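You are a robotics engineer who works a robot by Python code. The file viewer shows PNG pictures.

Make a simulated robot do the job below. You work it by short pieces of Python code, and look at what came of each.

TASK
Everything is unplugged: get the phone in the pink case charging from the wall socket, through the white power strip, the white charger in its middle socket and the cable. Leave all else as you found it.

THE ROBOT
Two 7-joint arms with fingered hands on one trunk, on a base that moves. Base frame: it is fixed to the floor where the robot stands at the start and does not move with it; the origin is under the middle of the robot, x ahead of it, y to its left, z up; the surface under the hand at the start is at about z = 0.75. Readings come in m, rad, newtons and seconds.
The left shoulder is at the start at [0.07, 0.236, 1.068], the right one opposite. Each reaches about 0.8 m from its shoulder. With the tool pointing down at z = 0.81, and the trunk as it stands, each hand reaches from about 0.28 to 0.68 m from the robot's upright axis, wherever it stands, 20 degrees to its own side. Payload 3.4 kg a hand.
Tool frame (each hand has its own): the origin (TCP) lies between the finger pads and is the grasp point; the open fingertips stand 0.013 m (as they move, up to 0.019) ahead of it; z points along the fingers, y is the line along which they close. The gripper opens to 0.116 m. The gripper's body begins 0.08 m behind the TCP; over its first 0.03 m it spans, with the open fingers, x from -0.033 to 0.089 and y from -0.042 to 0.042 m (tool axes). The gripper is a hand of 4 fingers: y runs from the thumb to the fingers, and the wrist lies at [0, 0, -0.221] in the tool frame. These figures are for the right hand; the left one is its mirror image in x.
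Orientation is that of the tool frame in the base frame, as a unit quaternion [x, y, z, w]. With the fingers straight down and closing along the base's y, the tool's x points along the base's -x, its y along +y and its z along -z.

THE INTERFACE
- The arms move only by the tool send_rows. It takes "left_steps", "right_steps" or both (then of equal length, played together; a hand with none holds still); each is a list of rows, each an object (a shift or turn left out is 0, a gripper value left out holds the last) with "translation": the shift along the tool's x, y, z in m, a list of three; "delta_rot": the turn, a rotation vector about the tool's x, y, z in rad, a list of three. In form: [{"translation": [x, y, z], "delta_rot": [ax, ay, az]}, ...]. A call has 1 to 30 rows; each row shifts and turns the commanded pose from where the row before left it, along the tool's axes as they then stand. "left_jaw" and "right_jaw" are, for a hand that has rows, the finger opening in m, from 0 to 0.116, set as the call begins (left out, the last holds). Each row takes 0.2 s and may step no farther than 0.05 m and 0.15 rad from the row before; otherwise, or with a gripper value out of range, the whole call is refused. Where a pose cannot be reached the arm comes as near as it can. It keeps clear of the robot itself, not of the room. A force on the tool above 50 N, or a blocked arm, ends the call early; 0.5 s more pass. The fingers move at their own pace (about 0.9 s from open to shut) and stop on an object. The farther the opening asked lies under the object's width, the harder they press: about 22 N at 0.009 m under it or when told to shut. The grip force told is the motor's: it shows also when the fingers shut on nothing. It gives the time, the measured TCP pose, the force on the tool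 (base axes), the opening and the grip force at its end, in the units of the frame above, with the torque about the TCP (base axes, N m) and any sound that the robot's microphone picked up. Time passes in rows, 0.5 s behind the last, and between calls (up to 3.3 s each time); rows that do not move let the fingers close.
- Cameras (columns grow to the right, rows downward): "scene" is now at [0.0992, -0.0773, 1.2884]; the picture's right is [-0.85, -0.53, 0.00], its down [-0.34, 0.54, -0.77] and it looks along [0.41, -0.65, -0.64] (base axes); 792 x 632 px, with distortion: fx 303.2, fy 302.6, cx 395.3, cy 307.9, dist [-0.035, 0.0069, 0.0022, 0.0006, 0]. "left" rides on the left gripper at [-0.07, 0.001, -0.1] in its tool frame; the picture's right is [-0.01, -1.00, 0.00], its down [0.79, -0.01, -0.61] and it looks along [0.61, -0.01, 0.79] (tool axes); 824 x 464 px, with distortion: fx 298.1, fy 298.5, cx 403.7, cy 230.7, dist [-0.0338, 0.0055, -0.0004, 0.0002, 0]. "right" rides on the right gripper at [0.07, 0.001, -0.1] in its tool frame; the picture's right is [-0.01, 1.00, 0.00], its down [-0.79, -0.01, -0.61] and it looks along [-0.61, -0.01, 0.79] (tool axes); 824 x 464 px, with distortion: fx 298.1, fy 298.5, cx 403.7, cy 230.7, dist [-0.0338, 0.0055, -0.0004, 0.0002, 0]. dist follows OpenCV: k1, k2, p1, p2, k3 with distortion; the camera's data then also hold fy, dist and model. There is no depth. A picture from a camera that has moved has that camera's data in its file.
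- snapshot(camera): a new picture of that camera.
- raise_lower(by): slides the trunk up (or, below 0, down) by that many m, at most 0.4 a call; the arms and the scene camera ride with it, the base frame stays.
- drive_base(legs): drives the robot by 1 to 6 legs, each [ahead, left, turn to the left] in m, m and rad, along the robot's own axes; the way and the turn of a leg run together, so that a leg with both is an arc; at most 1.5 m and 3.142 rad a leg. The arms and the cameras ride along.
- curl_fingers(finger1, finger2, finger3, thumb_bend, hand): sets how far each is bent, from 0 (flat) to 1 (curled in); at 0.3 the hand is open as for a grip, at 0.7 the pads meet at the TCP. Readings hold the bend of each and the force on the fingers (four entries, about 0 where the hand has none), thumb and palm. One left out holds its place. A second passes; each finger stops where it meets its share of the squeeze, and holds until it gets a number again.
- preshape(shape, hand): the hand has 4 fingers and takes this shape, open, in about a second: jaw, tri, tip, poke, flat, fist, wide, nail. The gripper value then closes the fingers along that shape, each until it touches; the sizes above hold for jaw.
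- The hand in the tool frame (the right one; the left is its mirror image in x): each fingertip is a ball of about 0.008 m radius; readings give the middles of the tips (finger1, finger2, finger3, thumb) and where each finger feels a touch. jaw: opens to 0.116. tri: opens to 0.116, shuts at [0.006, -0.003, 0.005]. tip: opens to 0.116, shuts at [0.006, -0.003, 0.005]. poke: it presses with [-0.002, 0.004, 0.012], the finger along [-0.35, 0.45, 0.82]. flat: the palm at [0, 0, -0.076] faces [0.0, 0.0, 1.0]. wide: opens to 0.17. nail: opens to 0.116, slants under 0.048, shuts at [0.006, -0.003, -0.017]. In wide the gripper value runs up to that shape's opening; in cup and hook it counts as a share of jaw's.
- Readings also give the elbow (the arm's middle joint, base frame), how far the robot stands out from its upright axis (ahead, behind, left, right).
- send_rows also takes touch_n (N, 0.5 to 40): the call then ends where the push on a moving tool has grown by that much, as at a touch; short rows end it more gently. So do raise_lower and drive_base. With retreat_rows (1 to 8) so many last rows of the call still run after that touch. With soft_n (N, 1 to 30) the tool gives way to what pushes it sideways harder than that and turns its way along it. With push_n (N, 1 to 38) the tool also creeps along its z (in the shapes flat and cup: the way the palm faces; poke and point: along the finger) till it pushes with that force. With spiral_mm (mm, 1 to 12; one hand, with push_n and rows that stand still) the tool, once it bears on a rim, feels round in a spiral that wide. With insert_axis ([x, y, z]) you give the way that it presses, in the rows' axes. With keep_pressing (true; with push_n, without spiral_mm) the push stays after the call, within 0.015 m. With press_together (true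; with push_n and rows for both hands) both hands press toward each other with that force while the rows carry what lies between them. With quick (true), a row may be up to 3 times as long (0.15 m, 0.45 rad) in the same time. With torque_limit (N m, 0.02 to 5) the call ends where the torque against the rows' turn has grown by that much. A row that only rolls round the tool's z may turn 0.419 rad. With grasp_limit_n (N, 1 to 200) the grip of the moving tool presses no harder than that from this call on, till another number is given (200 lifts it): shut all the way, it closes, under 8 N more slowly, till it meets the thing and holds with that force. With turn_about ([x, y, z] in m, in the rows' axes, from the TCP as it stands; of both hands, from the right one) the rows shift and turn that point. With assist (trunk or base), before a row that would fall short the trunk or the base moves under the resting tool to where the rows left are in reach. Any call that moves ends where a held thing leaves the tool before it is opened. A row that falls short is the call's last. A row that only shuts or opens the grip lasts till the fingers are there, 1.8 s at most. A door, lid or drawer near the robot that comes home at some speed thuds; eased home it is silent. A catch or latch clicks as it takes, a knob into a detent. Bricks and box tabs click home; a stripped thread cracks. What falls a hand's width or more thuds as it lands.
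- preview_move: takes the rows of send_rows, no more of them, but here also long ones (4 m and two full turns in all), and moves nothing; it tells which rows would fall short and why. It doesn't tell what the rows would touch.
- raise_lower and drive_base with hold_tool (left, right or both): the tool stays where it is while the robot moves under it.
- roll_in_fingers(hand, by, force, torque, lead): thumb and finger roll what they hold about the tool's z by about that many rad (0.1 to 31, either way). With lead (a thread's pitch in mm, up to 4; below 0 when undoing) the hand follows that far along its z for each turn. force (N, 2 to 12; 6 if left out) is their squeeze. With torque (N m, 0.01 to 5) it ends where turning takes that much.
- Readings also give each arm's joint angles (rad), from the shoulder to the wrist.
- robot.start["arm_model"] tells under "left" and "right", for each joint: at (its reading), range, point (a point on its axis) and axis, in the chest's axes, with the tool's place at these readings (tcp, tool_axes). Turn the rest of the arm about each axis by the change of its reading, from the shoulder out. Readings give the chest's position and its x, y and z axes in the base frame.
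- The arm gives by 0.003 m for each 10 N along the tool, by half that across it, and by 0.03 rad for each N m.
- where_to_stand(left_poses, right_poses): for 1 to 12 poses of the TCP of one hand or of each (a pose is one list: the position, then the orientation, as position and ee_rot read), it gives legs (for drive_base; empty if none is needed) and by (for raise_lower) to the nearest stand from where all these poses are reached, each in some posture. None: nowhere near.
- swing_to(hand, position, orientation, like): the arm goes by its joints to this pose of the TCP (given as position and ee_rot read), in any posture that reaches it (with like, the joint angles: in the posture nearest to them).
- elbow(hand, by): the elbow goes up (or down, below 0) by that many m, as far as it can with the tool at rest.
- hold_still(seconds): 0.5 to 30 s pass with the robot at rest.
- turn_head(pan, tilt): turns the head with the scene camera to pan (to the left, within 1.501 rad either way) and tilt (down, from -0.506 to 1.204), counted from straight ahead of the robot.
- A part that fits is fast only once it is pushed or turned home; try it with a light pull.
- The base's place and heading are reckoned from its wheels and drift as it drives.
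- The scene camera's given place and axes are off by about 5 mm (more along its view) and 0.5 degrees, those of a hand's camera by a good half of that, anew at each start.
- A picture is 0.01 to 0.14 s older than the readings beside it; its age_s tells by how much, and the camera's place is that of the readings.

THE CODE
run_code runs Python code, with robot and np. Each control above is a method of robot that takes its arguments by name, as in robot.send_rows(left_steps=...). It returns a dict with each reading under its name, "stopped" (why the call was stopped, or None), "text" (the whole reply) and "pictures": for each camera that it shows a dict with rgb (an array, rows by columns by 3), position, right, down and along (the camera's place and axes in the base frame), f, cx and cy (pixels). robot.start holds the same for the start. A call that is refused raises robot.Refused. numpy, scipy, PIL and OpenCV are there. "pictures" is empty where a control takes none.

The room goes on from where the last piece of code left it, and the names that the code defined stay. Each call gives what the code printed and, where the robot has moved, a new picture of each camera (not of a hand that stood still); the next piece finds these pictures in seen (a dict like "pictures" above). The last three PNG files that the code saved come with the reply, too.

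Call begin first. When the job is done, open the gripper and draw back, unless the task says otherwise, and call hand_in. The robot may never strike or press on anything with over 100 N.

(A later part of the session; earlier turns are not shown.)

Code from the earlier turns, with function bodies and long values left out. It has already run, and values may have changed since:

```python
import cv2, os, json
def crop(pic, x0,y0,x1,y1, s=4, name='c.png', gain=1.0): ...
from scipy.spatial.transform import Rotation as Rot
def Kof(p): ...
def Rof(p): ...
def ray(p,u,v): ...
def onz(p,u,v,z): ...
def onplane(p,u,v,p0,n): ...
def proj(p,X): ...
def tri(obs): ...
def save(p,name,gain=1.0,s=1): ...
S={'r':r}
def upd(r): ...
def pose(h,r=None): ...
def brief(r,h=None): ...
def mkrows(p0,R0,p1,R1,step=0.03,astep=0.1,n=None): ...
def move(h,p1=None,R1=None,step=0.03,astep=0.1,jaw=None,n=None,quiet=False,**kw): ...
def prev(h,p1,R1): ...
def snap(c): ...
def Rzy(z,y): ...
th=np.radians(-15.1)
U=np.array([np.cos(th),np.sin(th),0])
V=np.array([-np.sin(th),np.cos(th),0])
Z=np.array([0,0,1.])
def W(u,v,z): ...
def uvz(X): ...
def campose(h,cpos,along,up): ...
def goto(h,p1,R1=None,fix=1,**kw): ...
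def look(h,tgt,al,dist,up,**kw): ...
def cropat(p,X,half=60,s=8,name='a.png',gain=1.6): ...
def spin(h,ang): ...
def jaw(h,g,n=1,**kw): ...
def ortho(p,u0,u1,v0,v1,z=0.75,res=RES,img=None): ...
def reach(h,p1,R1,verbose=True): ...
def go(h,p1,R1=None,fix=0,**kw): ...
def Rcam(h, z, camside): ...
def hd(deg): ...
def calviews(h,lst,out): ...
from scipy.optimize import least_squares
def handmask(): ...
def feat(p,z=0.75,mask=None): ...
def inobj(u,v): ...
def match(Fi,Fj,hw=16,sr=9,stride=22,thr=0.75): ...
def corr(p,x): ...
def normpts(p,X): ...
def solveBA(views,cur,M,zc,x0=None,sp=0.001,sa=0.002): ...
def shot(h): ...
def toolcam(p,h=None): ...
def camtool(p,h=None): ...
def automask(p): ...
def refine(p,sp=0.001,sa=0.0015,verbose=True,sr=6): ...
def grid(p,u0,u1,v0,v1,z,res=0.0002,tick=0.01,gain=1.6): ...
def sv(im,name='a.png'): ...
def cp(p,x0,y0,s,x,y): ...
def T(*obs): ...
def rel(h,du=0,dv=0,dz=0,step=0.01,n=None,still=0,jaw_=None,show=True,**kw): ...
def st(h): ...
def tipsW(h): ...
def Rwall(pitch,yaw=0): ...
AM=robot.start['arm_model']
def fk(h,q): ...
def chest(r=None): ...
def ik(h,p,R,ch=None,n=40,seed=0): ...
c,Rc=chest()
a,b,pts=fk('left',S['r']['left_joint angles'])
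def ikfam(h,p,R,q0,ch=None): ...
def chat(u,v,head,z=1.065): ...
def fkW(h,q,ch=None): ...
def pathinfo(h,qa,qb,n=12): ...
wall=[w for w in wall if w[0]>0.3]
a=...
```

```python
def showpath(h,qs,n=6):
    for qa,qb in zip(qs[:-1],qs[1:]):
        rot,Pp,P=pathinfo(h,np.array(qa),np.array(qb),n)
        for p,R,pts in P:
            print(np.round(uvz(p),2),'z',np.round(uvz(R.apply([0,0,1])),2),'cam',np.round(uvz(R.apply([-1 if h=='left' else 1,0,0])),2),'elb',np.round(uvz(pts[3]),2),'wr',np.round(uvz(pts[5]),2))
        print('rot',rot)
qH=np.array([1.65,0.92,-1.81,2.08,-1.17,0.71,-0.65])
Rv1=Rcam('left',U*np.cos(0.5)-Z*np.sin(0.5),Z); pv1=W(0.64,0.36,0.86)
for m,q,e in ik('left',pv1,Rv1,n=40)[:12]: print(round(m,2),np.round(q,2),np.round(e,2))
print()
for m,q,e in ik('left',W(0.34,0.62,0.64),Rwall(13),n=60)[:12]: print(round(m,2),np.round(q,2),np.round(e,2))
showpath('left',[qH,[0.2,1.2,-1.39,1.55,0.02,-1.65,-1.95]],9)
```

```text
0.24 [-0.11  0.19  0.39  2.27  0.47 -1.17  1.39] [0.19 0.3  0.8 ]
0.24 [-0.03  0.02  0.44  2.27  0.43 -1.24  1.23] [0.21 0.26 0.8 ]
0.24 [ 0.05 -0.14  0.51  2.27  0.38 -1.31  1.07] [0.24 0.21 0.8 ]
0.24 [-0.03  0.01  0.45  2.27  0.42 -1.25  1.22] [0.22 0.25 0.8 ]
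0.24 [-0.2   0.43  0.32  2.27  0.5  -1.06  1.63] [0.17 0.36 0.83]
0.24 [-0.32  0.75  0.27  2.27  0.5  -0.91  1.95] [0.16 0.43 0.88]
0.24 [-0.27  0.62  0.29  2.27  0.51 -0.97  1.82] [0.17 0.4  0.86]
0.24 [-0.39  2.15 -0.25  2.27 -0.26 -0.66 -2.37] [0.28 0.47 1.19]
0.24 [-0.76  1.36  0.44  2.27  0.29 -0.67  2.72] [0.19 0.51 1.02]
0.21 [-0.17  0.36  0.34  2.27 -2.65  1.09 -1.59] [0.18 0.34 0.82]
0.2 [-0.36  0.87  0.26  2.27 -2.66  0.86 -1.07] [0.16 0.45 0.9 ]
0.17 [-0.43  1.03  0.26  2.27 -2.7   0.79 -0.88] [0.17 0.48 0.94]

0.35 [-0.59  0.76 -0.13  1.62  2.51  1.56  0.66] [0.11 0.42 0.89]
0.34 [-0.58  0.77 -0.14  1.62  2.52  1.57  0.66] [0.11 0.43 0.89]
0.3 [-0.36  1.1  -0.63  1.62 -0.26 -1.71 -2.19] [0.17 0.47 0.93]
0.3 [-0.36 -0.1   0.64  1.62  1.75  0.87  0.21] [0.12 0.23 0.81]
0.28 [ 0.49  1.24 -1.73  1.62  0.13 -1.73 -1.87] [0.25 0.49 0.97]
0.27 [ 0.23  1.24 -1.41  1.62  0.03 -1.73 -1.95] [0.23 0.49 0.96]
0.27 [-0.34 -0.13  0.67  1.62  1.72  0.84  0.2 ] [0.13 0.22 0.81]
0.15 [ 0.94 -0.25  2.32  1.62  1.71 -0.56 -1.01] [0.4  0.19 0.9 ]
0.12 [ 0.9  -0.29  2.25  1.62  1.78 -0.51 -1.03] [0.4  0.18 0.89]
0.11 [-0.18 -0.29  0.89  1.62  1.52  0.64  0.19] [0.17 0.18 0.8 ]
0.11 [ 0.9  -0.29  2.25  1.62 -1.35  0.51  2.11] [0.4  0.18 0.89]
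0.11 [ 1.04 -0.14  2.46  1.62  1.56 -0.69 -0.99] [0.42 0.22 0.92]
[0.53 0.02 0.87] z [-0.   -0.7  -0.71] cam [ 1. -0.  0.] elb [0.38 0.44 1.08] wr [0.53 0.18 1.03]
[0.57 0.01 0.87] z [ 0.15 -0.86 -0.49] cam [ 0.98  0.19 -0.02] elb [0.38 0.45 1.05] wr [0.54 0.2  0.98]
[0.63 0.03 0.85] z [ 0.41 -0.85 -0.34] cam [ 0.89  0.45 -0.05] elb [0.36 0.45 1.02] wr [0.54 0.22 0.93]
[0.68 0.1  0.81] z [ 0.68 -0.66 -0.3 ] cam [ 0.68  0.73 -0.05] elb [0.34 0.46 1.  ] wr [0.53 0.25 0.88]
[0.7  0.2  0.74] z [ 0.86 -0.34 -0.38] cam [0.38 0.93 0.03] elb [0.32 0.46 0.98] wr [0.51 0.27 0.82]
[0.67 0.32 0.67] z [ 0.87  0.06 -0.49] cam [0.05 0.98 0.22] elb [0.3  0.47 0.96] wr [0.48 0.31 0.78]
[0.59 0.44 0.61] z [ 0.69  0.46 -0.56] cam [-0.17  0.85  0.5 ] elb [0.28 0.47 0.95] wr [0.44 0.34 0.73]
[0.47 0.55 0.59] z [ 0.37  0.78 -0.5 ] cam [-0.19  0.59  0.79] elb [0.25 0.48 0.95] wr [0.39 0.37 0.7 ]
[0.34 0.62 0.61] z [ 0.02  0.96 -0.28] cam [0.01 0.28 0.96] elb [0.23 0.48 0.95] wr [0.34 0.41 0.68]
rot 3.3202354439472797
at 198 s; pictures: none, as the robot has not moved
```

```python
qW=np.array([0.2,1.2,-1.39,1.55,0.02,-1.65,-1.95])
vias=[]
for t,pp in [(0.4,W(0.66,0.15,0.92)),(0.7,W(0.62,0.47,0.80)),(1.0,W(0.35,0.61,0.66))]:
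    q0=qH+(qW-qH)*t; R=fkW('left',q0)[1] if t<1 else Rwall(18)
    c,Rc=chest(); pl=Rc.T@(pp-c); Rl=Rc.T@R.as_matrix(); lo,hi=np.array(AM['left']['range']).T
    s=least_squares(lambda q: np.r_[(fk('left',q)[0]-pl)*50,(10 if t==1 else 1)*Rot.from_matrix(fk('left',q)[1]@Rl.T).as_rotvec(),(q-q0)*(0.5 if t<1 else 0.02)],q0,bounds=(lo,hi))
    vias.append(s.x); print(np.round(s.x,2))
showpath('left',[qH]+vias,5)
qnow=np.array(S['r']['left_joint angles'])
print('from now'); showpath('left',[qnow,vias[0]],6)
```

```text
[ 1.2   1.33 -1.55  2.15 -0.63 -0.13 -1.14]
[ 0.75  1.6  -1.4   2.11 -0.23 -0.9  -1.64]
[ 0.23  1.35 -1.35  1.78  0.09 -1.71 -1.99]
[0.53 0.02 0.87] z [-0.   -0.7  -0.71] cam [ 1. -0.  0.] elb [0.38 0.44 1.08] wr [0.53 0.18 1.03]
[0.55 0.02 0.89] z [ 0.11 -0.85 -0.52] cam [ 0.99  0.14 -0.01] elb [0.36 0.46 1.06] wr [0.53 0.21 1.01]
[0.59 0.04 0.91] z [ 0.3  -0.89 -0.35] cam [ 0.94  0.33 -0.02] elb [0.34 0.47 1.05] wr [0.52 0.24 0.99]
[0.63 0.08 0.92] z [ 0.52 -0.82 -0.23] cam [ 0.84  0.55 -0.04] elb [0.31 0.49 1.04] wr [0.51 0.27 0.97]
[0.66 0.15 0.92] z [ 0.73 -0.65 -0.18] cam [ 0.66  0.75 -0.04] elb [0.28 0.5  1.04] wr [0.5  0.29 0.96]
rot 1.1101650260629572
[0.66 0.15 0.92] z [ 0.73 -0.65 -0.18] cam [ 0.66  0.75 -0.04] elb [0.28 0.5  1.04] wr [0.5  0.29 0.96]
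[0.68 0.22 0.89] z [ 0.87 -0.44 -0.22] cam [ 0.45  0.89 -0.  ] elb [0.26 0.5  1.04] wr [0.49 0.32 0.94]
[0.68 0.3  0.86] z [ 0.94 -0.18 -0.28] cam [0.21 0.97 0.09] elb [0.25 0.51 1.04] wr [0.47 0.34 0.92]
[0.66 0.39 0.83] z [ 0.93  0.09 -0.35] cam [-0.01  0.97  0.23] elb [0.23 0.51 1.05] wr [0.45 0.37 0.9 ]
[0.62 0.47 0.8 ] z [ 0.84  0.36 -0.41] cam [-0.19  0.89  0.41] elb [0.21 0.51 1.06] wr [0.44 0.39 0.89]
rot 1.1351616631918162
[0.62 0.47 0.8 ] z [ 0.84  0.36 -0.41] cam [-0.19  0.89  0.41] elb [0.21 0.51 1.06] wr [0.44 0.39 0.89]
[0.57 0.52 0.74] z [ 0.67  0.57 -0.47] cam [-0.27  0.78  0.56] elb [0.22 0.51 1.04] wr [0.43 0.39 0.85]
[0.51 0.56 0.7 ] z [ 0.46  0.74 -0.48] cam [-0.27  0.64  0.72] elb [0.23 0.51 1.03] wr [0.41 0.4  0.81]
[0.43 0.59 0.67] z [ 0.23  0.87 -0.43] cam [-0.17  0.47  0.86] elb [0.23 0.5  1.01] wr [0.38 0.4  0.77]
[0.35 0.61 0.66] z [-0.    0.95 -0.31] cam [-0.    0.31  0.95] elb [0.22 0.5  0.99] wr [0.35 0.4  0.73]
rot 1.2470309915473252
from now
[0.4  0.5  0.85] z [ 0.    0.5  -0.87] cam [0.   0.87 0.5 ] elb [0.12 0.5  1.09] wr [0.4  0.39 1.04]
[0.45 0.39 0.81] z [ 0.14  0.06 -0.99] cam [0.4  0.91 0.12] elb [0.15 0.51 1.08] wr [0.42 0.38 1.03]
[0.5  0.28 0.82] z [ 0.24 -0.37 -0.89] cam [ 0.67  0.73 -0.12] elb [0.19 0.51 1.08] wr [0.44 0.36 1.01]
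[0.54 0.19 0.85] z [ 0.36 -0.67 -0.64] cam [ 0.8   0.58 -0.16] elb [0.22 0.51 1.07] wr [0.46 0.34 1.  ]
[0.6  0.15 0.9 ] z [ 0.53 -0.77 -0.36] cam [ 0.79  0.6  -0.1 ] elb [0.25 0.51 1.05] wr [0.48 0.32 0.98]
[0.66 0.15 0.92] z [ 0.73 -0.65 -0.18] cam [ 0.66  0.75 -0.04] elb [0.28 0.5  1.04] wr [0.5  0.29 0.96]
rot 2.203985826835036
at 198 s; pictures: none, as the robot has not moved
```

```python
def swing(h,q,p=None,R=None):
    a,b,_=fkW(h,q)
    if p is None: p=a
    if R is None: R=b
    r=upd(robot.swing_to(hand=h,position=list(map(float,p)),orientation=list(map(float,R.as_quat())),like=list(map(float,q))))
    print('swing',np.round(uvz(r[h+'_position']),3),r[h+'_joint angles'],'elb',np.round(uvz(r[h+'_elbow']),2),r['stopped'],np.round(uvz(r[h+'_force']),1))
    return r
go('right',W(0.55,-0.25,0.92))
go('left',W(0.55,0.15,0.93),Rcam('left',-Z-V,U)); print(S['r']['left_joint angles'])
showpath('left',[S['r']['left_joint angles'],vias[0]],4)
r=upd(robot.turn_head(pan=0.7,tilt=0.75))
for q in vias:
    r=swing('left',q)
    if r['stopped']: break
WS=[shot('left')]
```

```text
right at [ 0.5487 -0.2508  0.9196] err mm [-1.3 -0.8 -0.4] ang [-0.002 -0.001 -0.   ] F [-0.2, -0.8, 0.6] stop None
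UNREACH left hand would fall short: row 3, 4 (row 3: joint 4 at its end (1 is at the shoulder); short by 0.017 m and 0.087 rad; another posture of the arm reaches the last pose; with assist the robot looks for a place from which the rows are in reach)
Traceback (most recent call last):
  File "code38", line 10, in <module>
    go('left',W(0.55,0.15,0.93),Rcam('left',-Z-V,U)); print(S['r']['left_joint angles'])
    ~~^^^^^^^^^^^^^^^^^^^^^^^^^^^^^^^^^^^^^^^^^^^^^^
  File "code17", line 10, in go
    if not reach(h,p1,R1): raise RuntimeError('unreachable')
                           ^^^^^^^^^^^^^^^^^^^^^^^^^^^^^^^^^
RuntimeError: unreachable
at 200 s; pictures: scene, right
```

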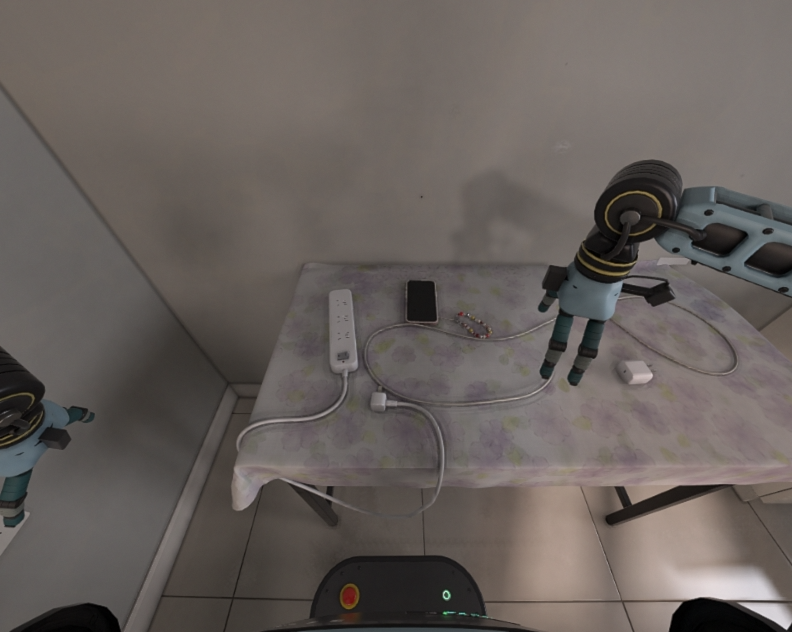

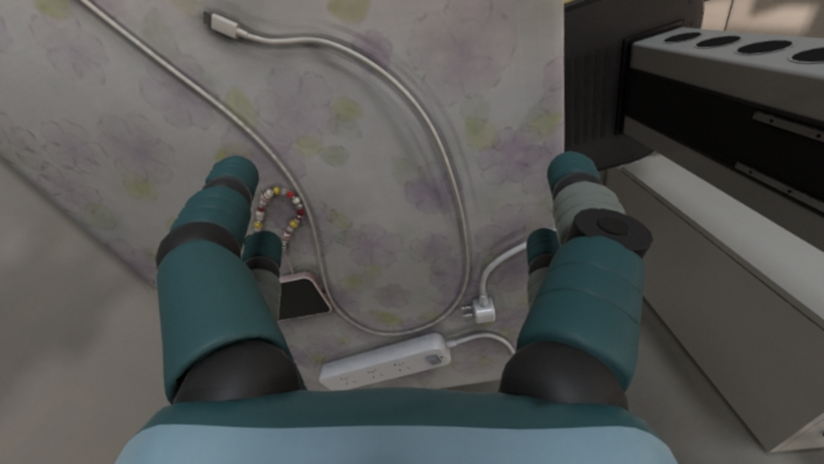

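```python
go('left',W(0.54,0.42,0.92))
go('left',W(0.58,0.12,0.93),Rcam('left',-Z-V,U)); print(S['r']['left_joint angles'])
showpath('left',[S['r']['left_joint angles'],vias[0]],4)
r=upd(robot.turn_head(pan=0.7,tilt=0.75))
for q in vias:
    r=swing('left',q)
    if r['stopped']: break
WS=[shot('left')]
```

```text
left at [0.5397 0.4217 0.9205] err mm [-0.3  1.7  0.5] ang [ 0.001  0.001 -0.002] F [0.5, -0.6, -0.3] stop None
left at [0.5801 0.1204 0.9278] err mm [ 0.1  0.4 -2.2] ang [-0.003 -0.003  0.005] F [-0.1, 0.3, 0.3] stop None
[1.265, 1.096, -1.206, 1.906, -1.096, 1.159, -0.883]
[0.58 0.12 0.93] z [ 0.   -0.71 -0.71] cam [ 1.   -0.    0.01] elb [0.34 0.47 1.05] wr [0.58 0.28 1.08]
[0.6  0.09 0.94] z [ 0.19 -0.86 -0.48] cam [0.98 0.19 0.05] elb [0.32 0.48 1.05] wr [0.56 0.28 1.04]
[0.63 0.1  0.94] z [ 0.45 -0.85 -0.28] cam [0.88 0.47 0.02] elb [0.3  0.49 1.05] wr [0.53 0.29 1.01]
[0.66 0.15 0.93] z [ 0.73 -0.65 -0.19] cam [ 0.66  0.75 -0.04] elb [0.28 0.5  1.05] wr [0.5  0.29 0.97]
rot 1.0875498286875487
swing [0.658 0.15  0.931] [1.196, 1.344, -1.553, 2.157, -0.71, -0.124, -1.059] elb [0.28 0.5  1.05] None [-0.6 -1.2  0.2]
swing [0.621 0.47  0.812] [0.974, 1.614, -1.623, 2.114, -0.236, -0.885, -1.637] elb [0.21 0.51 1.07] None [0.5 0.  0.2]
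swing [0.35  0.609 0.669] [0.204, 1.34, -1.337, 1.766, 0.075, -1.705, -1.988] elb [0.22 0.5  1.  ] None [-0.2  0.1 -0.2]
at 214 s; pictures: scene, left
```

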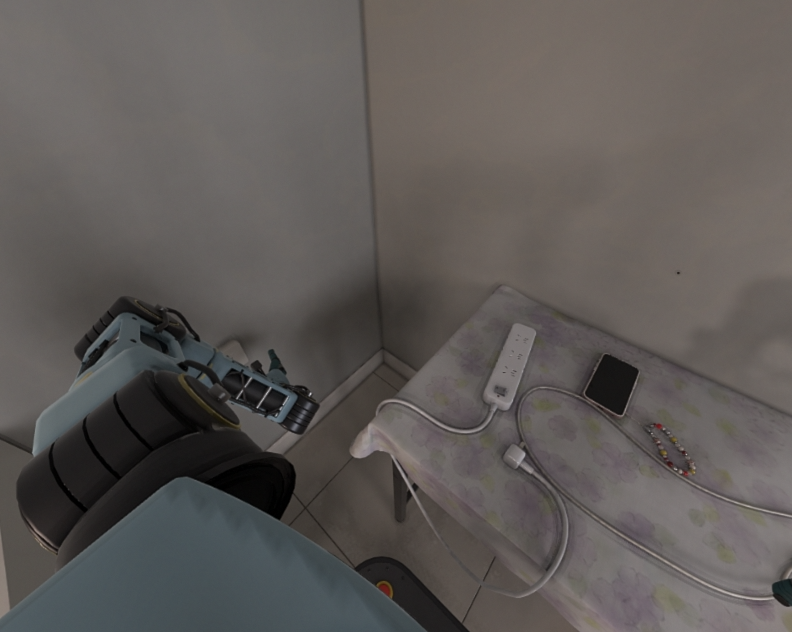

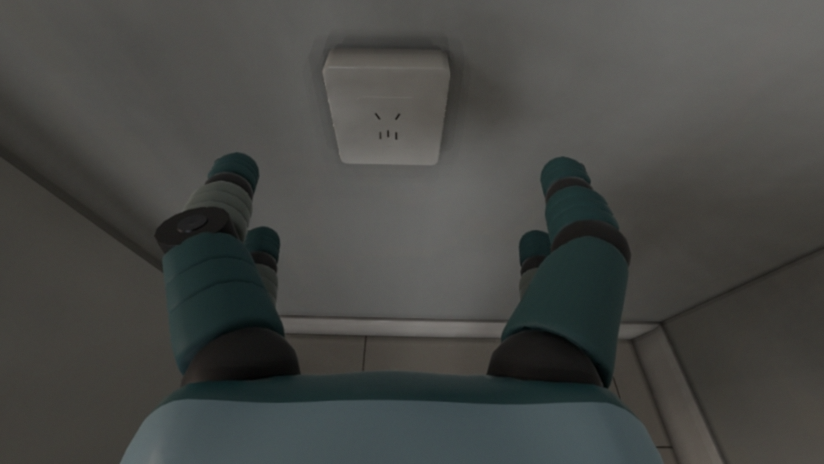

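```python
for (u,v,z,pit,yw) in [(0.34,0.64,0.63,13,0),(0.31,0.65,0.63,13,-10),(0.37,0.65,0.63,13,10),(0.34,0.65,0.60,5,0),(0.34,0.665,0.66,25,0),(0.34,0.665,0.62,13,0)]:
    try:
        go('left',W(u,v,z),Rwall(pit,yw)); upd(robot.hold_still(seconds=0.5)); WS.append(shot('left'))
    except RuntimeError: pass
print(S['r']['left_joint angles'])
def blobs(p,c,half=45,thr=0.72):
    x0,y0=int(c[0]-half),int(c[1]-half); x0=max(x0,0);y0=max(y0,0)
    g=p['rgb'][y0:y0+2*half,x0:x0+2*half].astype(np.float32).mean(2); bg=cv2.medianBlur(g.astype(np.uint8),15).astype(np.float32)
    d=np.clip(1-g/np.maximum(bg,1),0,1); n,lab,stt,_=cv2.connectedComponentsWithStats((d>1-thr).astype(np.uint8)); out=[]
    for k in range(1,n):
        if 4<=stt[k,4]<=200:
            m=cv2.dilate((lab==k).astype(np.uint8),np.ones((3,3),np.uint8))*d; yy,xx=np.indices(m.shape); out.append((x0+(xx*m).sum()/m.sum(),y0+(yy*m).sum()/m.sum()))
    return np.array(out)
X0=onplane(WS[0],388,130,W(0,0.715,0),V); print(uvz(X0))
ims=[]
for p in WS:
    c=proj(p,X0); print(np.round(blobs(p,c,32),1).tolist()); x0,y0=int(c[0]-50),max(0,int(c[1]-50)); ims.append(cv2.resize(p['rgb'][y0:y0+100,x0:x0+100],None,fx=4,fy=4,interpolation=cv2.INTER_CUBIC))
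while len(ims)<8: ims.append(ims[0]*0)
sv(np.clip(np.vstack([np.hstack(ims[:4]),np.hstack(ims[4:8])])*2.0,0,255).astype(np.uint8))
```

```text
left at [0.3385 0.6407 0.6302] err mm [-1.5  0.7  0.2] ang [-0.004  0.001  0.001] F [0.2, 0.1, -0.8] stop None
left at [0.3109 0.6473 0.6296] err mm [ 0.9 -2.7 -0.4] ang [-0.008 -0.002 -0.004] F [-0.5, 0.7, -0.2] stop None
left at [0.3696 0.6515 0.6299] err mm [-0.4  1.5 -0.1] ang [0.002 0.002 0.   ] F [0.3, -0.5, -0.7] stop None
left at [0.3395 0.6475 0.5998] err mm [-0.5 -2.5 -0.2] ang [-0.001 -0.    -0.005] F [0.2, -0.6, 0.1] stop None
left at [0.3397 0.6664 0.6623] err mm [-0.3  1.4  2.3] ang [ 0.    -0.007  0.004] F [0.5, -0.8, 0.0] stop None
left at [0.3415 0.6643 0.6195] err mm [ 1.5 -0.7 -0.5] ang [-0.003 -0.002  0.   ] F [-0.2, -0.3, 0.1] stop None
[0.166, 1.203, -1.34, 1.414, 0.007, -1.564, -1.958]
[0.3388 0.715  0.6342]
[[377.1, 115.8], [397.1, 116.2], [387.6, 133.4], [379.9, 135.1], [395.8, 135.5]]
[[392.7, 97.4], [417.7, 97.7], [404.9, 121.0], [395.2, 124.3], [414.8, 124.2]]
[[414.6, 104.1], [439.3, 102.7], [425.2, 126.9], [434.9, 129.1], [415.0, 133.0]]
[[360.8, 104.0], [385.6, 106.8], [365.4, 130.9], [374.7, 128.9], [384.8, 132.9]]
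[[389.5, 70.9], [416.7, 71.5], [402.8, 99.9], [413.4, 103.6], [391.8, 105.3]]
[[388.7, 148.2], [413.7, 148.7], [401.0, 165.5], [391.5, 167.5], [410.9, 167.9]]
[[387.2, 101.7], [415.8, 102.3], [401.3, 128.4], [390.4, 131.7], [412.4, 131.8]]
at 225 s; pictures: scene, left, a.png
```

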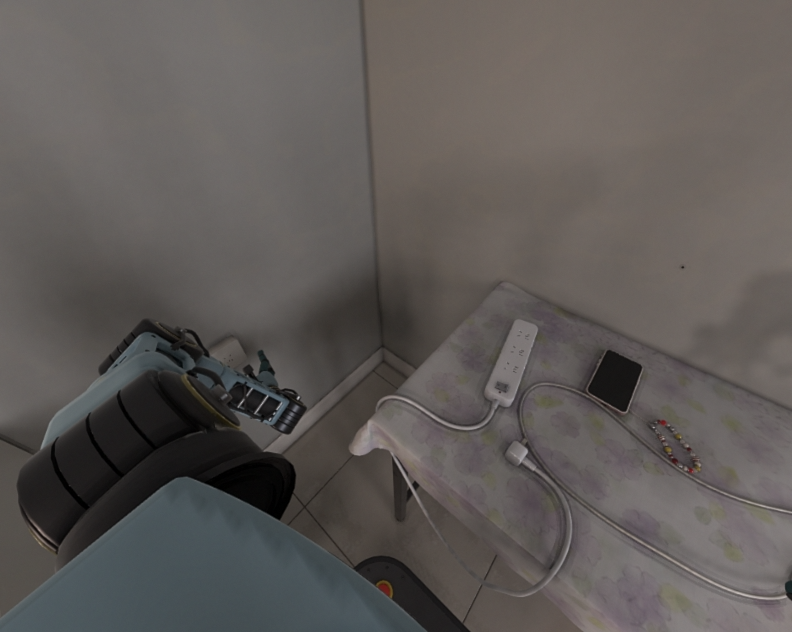

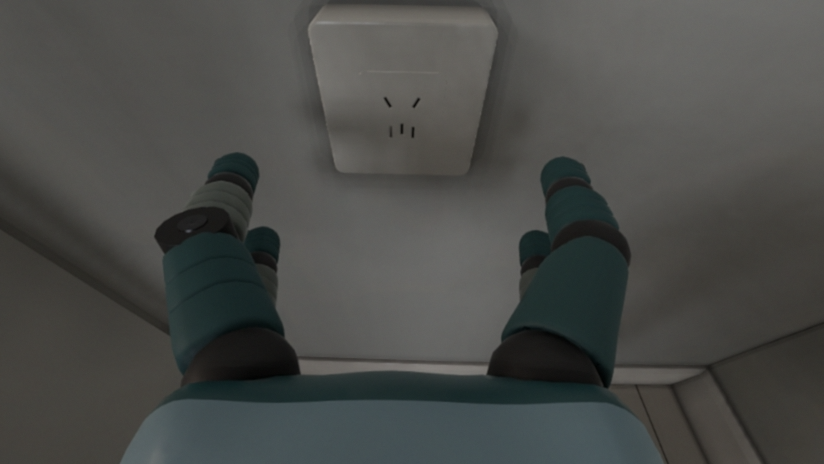

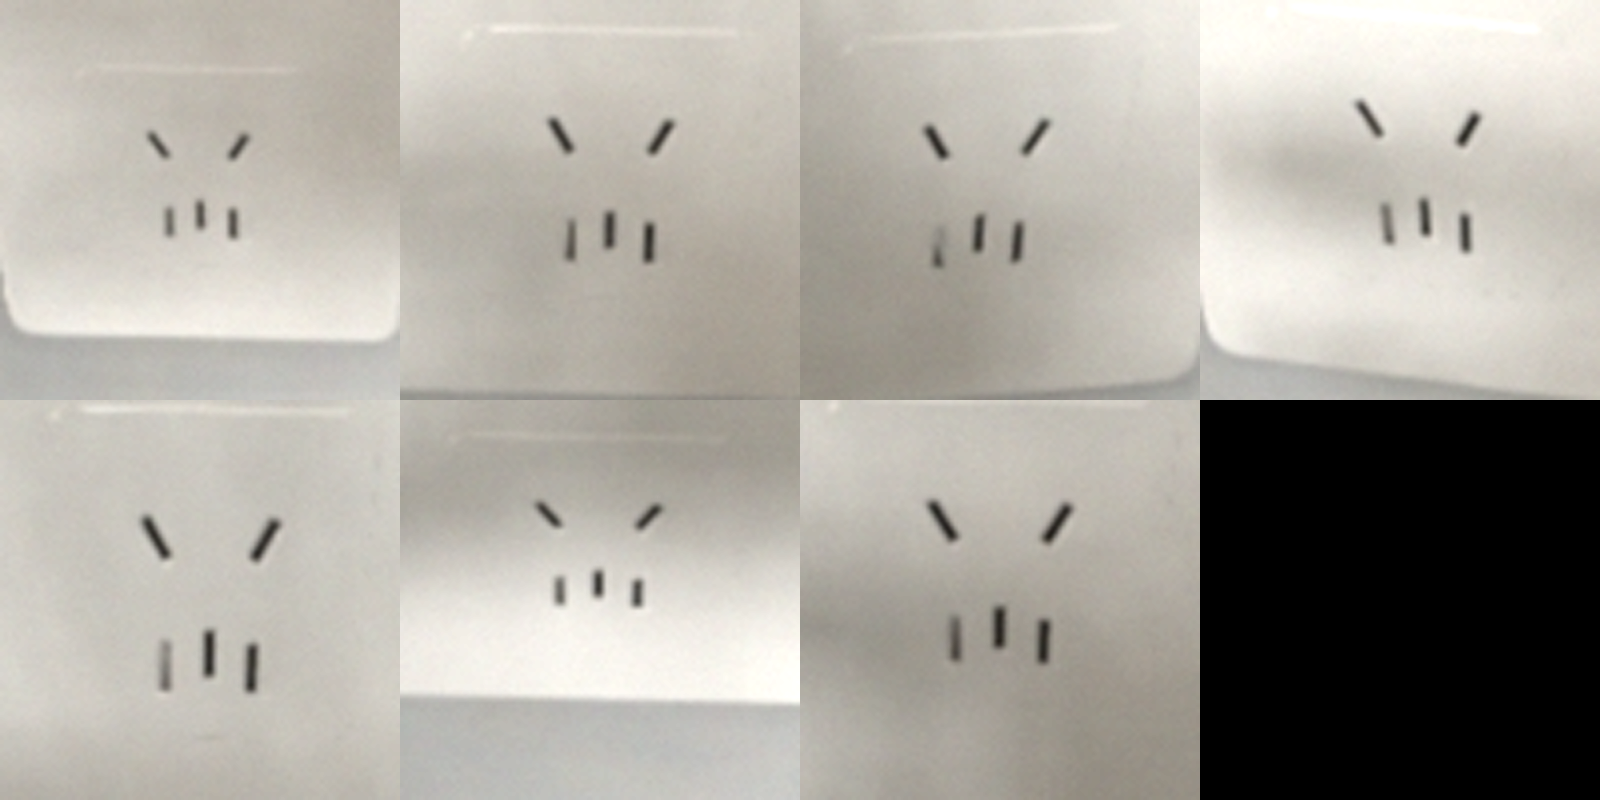

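```python
def order5(b):
    b=b[np.argsort(b[:,1])]; a=b[:2][np.argsort(b[:2,0])]; c=b[2:][np.argsort(b[2:,0])]; return np.vstack([a,c])
B=[order5(blobs(p,proj(p,X0),32)) for p in WS]
SL=[]
for k in range(5):
    X,e=tri([(p,b[k,0],b[k,1]) for p,b in zip(WS,B)]); SL.append(X); print(np.round(uvz(X)*1000,1),np.array(e).tolist())
SL=np.array(SL); SOCK=(SL[2]+SL[4])/2; print('SOCK',uvz(SOCK),np.linalg.norm(SL[2]-SL[4]))
def orthoV(p,u0,u1,z0,z1,v,res=0.0002):
    us=np.arange(u0,u1,res);zs=np.arange(z1,z0,-res);zz,uu=np.meshgrid(zs,us,indexing='ij')
    X=(uu[...,None]*U+v*V+zz[...,None]*Z).reshape(-1,3); m=proj(p,X).reshape(uu.shape+(2,)).astype(np.float32)
    return cv2.remap(p['rgb'],m[...,0],m[...,1],cv2.INTER_CUBIC)
s=uvz(SOCK)
sv(np.clip(np.hstack([orthoV(WS[k],s[0]-0.06,s[0]+0.06,s[2]-0.05,s[2]+0.07,s[1]) for k in (4,6)])*2.0,0,255).astype(np.uint8))
# skirting line for wall direction
p=WS[0]; a=onz(p,290,335,0.0);b=onz(p,620,341,0.0); print(uvz(a),uvz(b))
```

```text
[331.1 727.3 638.7] [[1.0, -1.2], [-1.4, -0.4], [0.1, -1.7], [0.4, 2.2], [-1.7, 0.3], [0.8, 1.0], [0.4, 0.0]]
[346.1 727.2 638.6] [[1.0, -1.2], [-1.3, -0.3], [0.2, -1.7], [0.2, 2.1], [-1.7, 0.5], [0.7, 1.1], [0.5, 0.0]]
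[332.2 728.3 620. ] [[0.9, -0.6], [-1.5, 0.1], [-0.1, -3.2], [0.7, 2.5], [-1.6, -0.2], [0.7, 0.8], [0.2, 0.7]]
[338.6 727.2 623.3] [[1.0, -1.3], [-1.3, -0.2], [0.2, -1.5], [0.2, 1.9], [-1.8, 0.3], [0.8, 0.9], [0.4, 0.2]]
[344.9 727.  621.3] [[0.9, -1.1], [-1.3, -0.3], [0.1, -1.5], [0.1, 1.9], [-1.6, 0.4], [0.7, 0.9], [0.5, 0.2]]
SOCK [0.3386 0.7277 0.6206] 0.01285665425750603
[0.0685 0.7405 0.    ] [0.9143 0.7283 0.    ]
at 225 s; pictures: a.png
```

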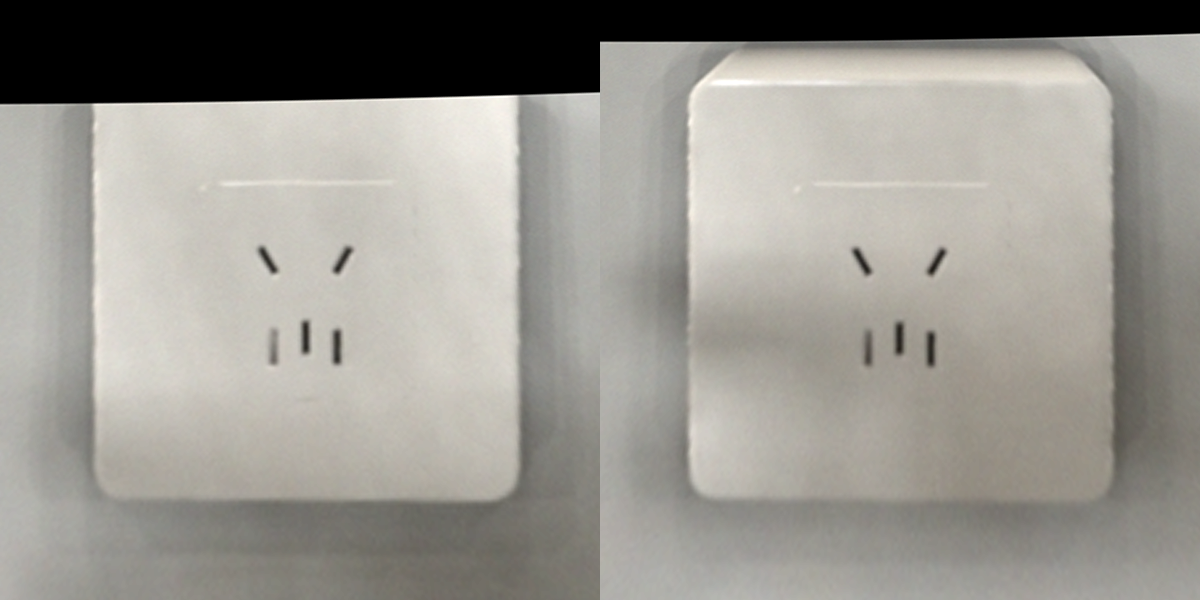

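```python
SOCK=W(0.3386,0.7275,0.6213)
go('left',W(0.35,0.60,0.665),Rwall(18))
for q in vias[1::-1]: r=swing('left',q)
r=upd(robot.turn_head(pan=0.0,tilt=0.8))
go('left',W(0.64,0.22,0.95))
Rg=Rcam('right',-Z,hd(-107.7))
r=jaw('right',0.03)
go('right',W(0.5157,-0.028,0.82),Rg)
p=refine(shot('right')); e=W(0.5157,-0.028,0.7685)-camtool(p)[0]; print(uvz(e))
e=uvz(e); rel('right',*e,step=0.008); print(tipsW('right'))
p=refine(shot('right')); print(uvz(camtool(p)[0])); crop(p,250,100,560,380,4,'a.png',1.6)
```

```text
left at [0.3472 0.6    0.6651] err mm [-2.8 -0.   0.1] ang [ 0.001 -0.    -0.001] F [0.7, 0.4, 0.2] stop None
swing [0.621 0.469 0.8  ] [0.436, 1.628, -1.089, 2.126, -0.22, -0.901, -1.623] elb [0.21 0.51 1.07] None [ 0.1  0.3 -0.4]
swing [0.66  0.15  0.916] [1.121, 1.344, -1.475, 2.157, -0.649, -0.12, -1.136] elb [0.28 0.5  1.03] None [0.6 1.  0.9]
left at [0.639  0.2202 0.9502] err mm [-1.   0.2  0.2] ang [ 0.001 -0.003 -0.001] F [-0.6, 0.7, 0.5] stop None
right at [ 0.5159 -0.0259  0.8213] err mm [0.2 2.1 1.3] ang [-0.     0.004 -0.001] F [0.1, -0.4, -0.1] stop None
refine n 26 shift [ 0.3 -1.4 -0.8  1.   0.7  0.3] med 0.15
[-0.0005 -0.002  -0.0524]
right uvz=[516.1 -28.2 766.5] F=[ 0.5 -0.2  0.2] T=[-0.01  0.01 -0.04] gap=0.0291 gf=0.0 ff=[0.0, 0.0, 0.0, 0.0, 0.1, 0.0] stop=None
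[[488.3 -38.8 761.5]
 [500.   -3.1 761.8]
 [544.  -16.8 761.3]
 [532.5 -53.7 762. ]]
refine n 17 shift [-0.6 -1.4 -2.   0.7 -0.1 -0.2] med 0.16
[ 0.5158 -0.03    0.7668]
at 239 s; pictures: scene, right, left, a.png
```

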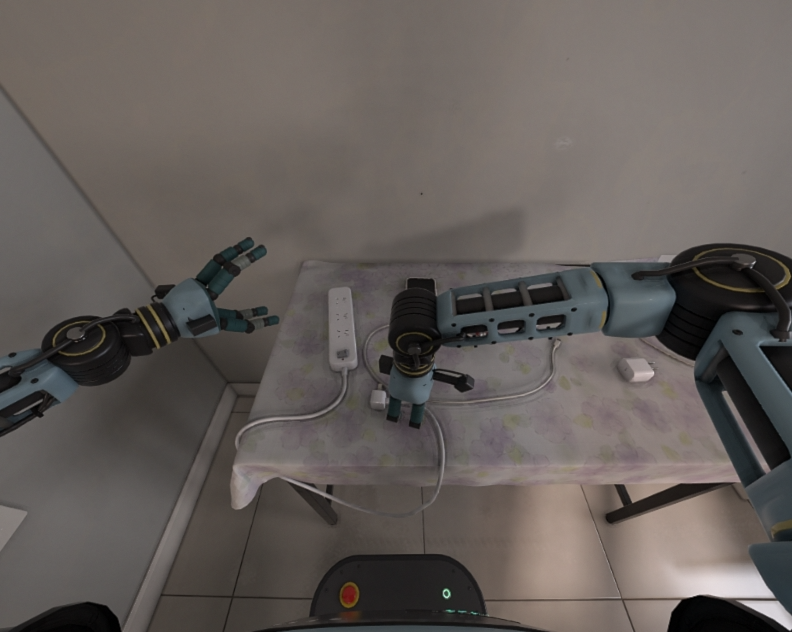

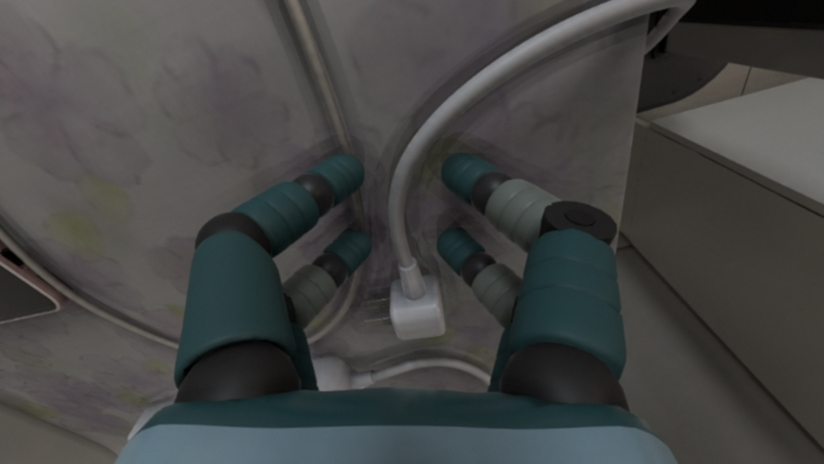

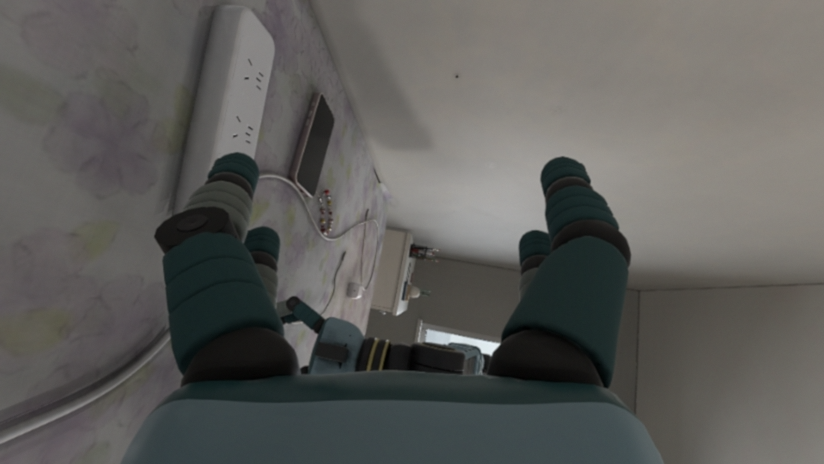

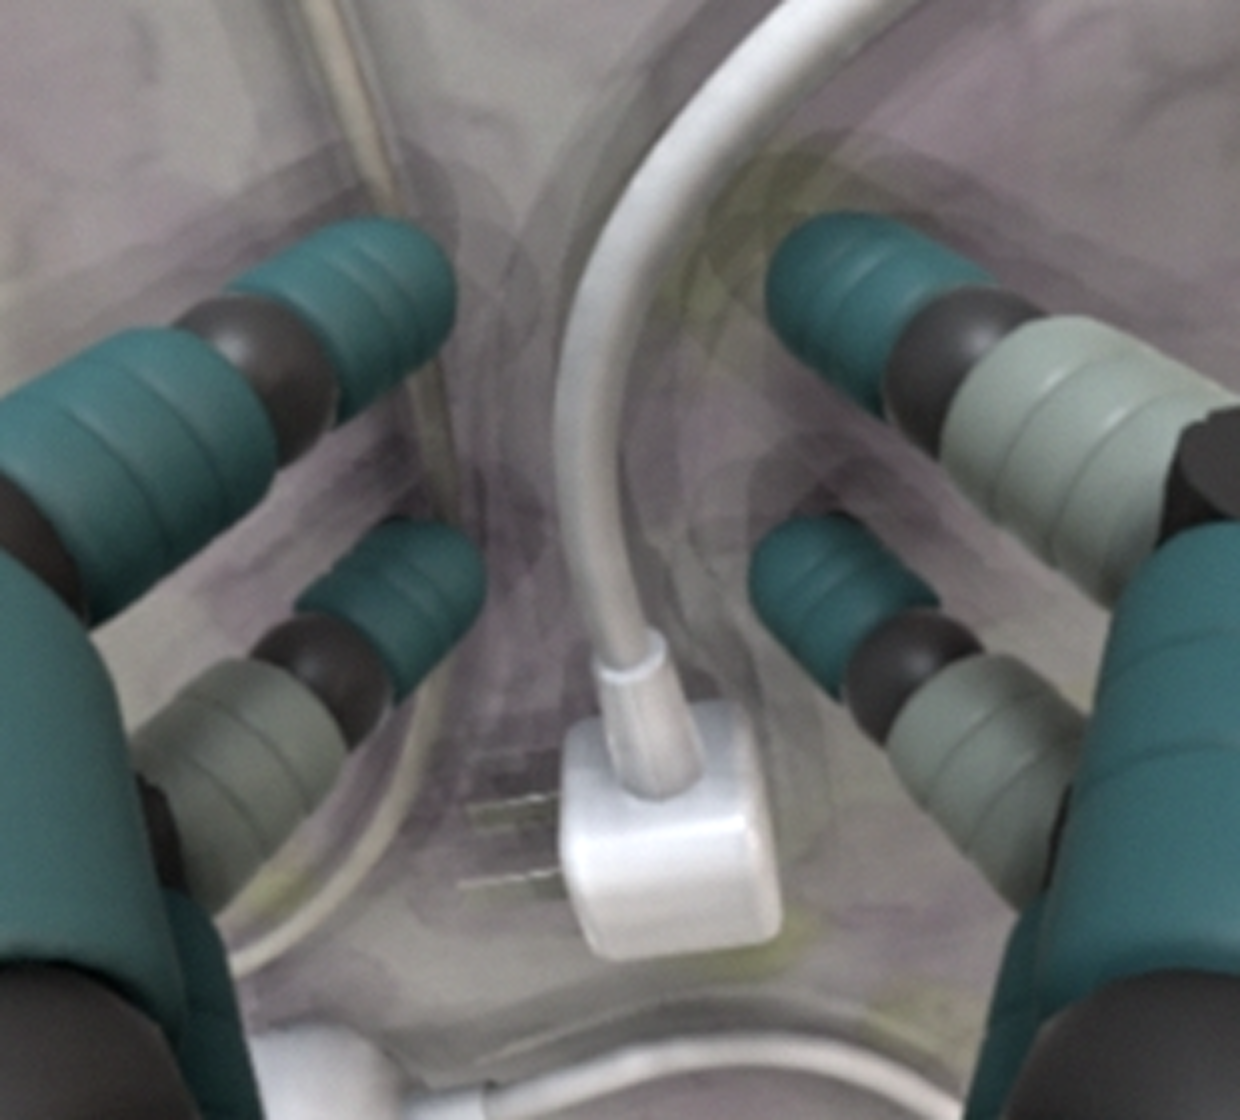

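```python
rel('right',0,0.001,0.0025,still=1)
r=upd(robot.send_rows(right_steps=[{}]*6,right_jaw=0.0,grasp_limit_n=12)); st('right'); print(r['right_fingertips'])
p=shot('right'); crop(p,250,100,560,380,4,'a.png',1.6)
```

```text
right uvz=[517.  -27.6 768.8] F=[ 0.1 -0.2  0. ] T=[ 0.01 -0.01  0.02] gap=0.0291 gf=0.1 ff=[0.0, 0.2, 0.0, 0.1, 0.0, 0.0] stop=None
right uvz=[517.  -28.  769.8] F=[-0.2  0.   0.2] T=[ 0.03  0.01 -0.04] gap=0.0 gf=5.5 ff=[0.1, 0.2, 0.1, 0.1, 0.1, 0.1] stop=None
[[0.0183, 0.0109, 0.0055], [-0.0189, 0.0091, 0.0059], [-0.019, -0.0097, 0.0063], [0.0187, -0.0089, 0.0054]]
at 242 s; pictures: scene, right, a.png
```

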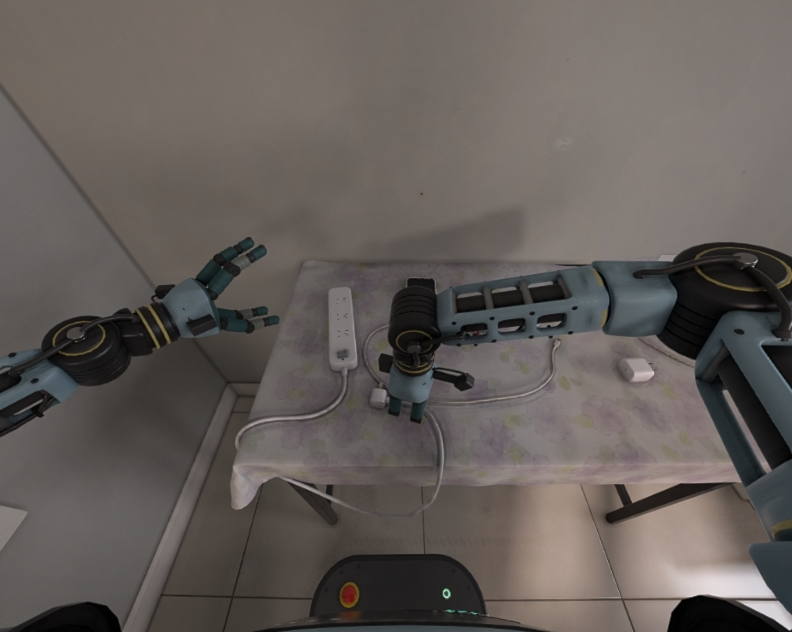

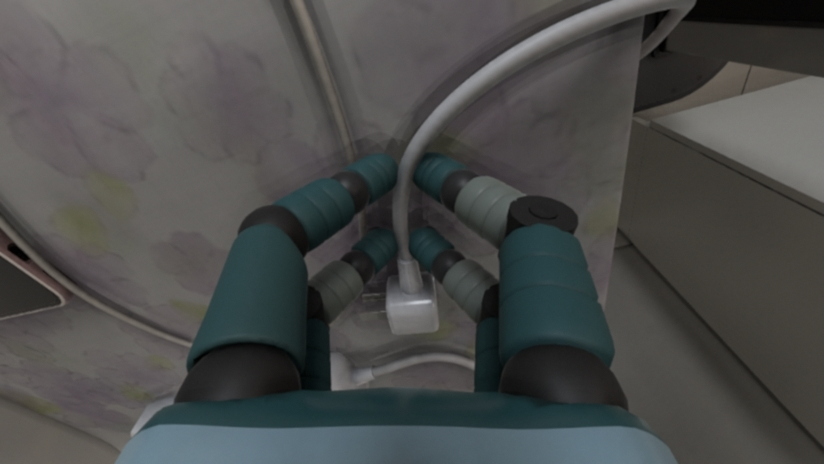

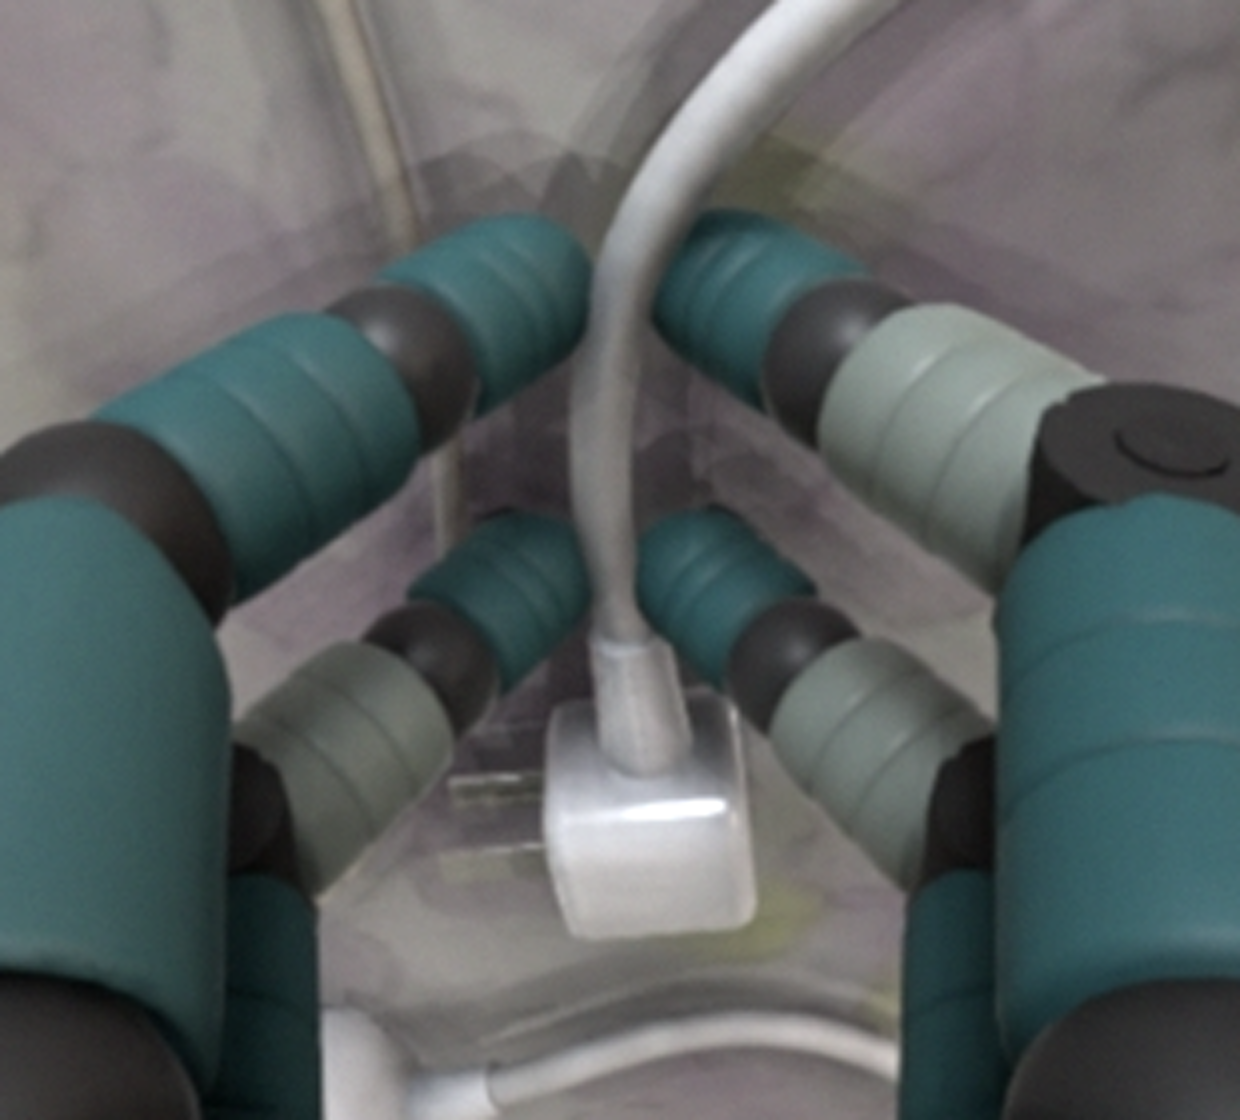

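```python
r=upd(robot.hold_still(seconds=1.0)); st('right'); print(r['right_fingertips'],r['right_bend'])
r=rel('right',0,0,0.012,step=0.003,still=2); print(r['right_fingertips'],r['right_bend'])
p=shot('right'); crop(p,250,100,560,380,4,'a.png',1.6)
```

```text
right uvz=[517.  -28.  769.8] F=[-0.5 -0.1  0.4] T=[ 0.02 -0.    0.01] gap=0.0 gf=5.1 ff=[0.0, 0.0, 0.0, 0.0, 0.0, 0.0] stop=None
[[0.0183, 0.0109, 0.0055], [-0.0189, 0.0091, 0.0059], [-0.019, -0.0097, 0.0063], [0.0187, -0.0089, 0.0054]] [0.67, 0.69, 0.68, 0.7]
right uvz=[516.3 -28.2 780.7] F=[-0.7  0.1 -0.6] T=[-0.02 -0.01 -0.03] gap=0.0 gf=6.8 ff=[0.0, 0.0, 0.1, 0.0, 0.0, 0.0] stop=None
[[0.0183, 0.0109, 0.0055], [-0.0189, 0.0091, 0.0059], [-0.019, -0.0097, 0.0063], [0.0187, -0.0089, 0.0054]] [0.67, 0.69, 0.68, 0.7]
at 250 s; pictures: scene, right, a.png
```

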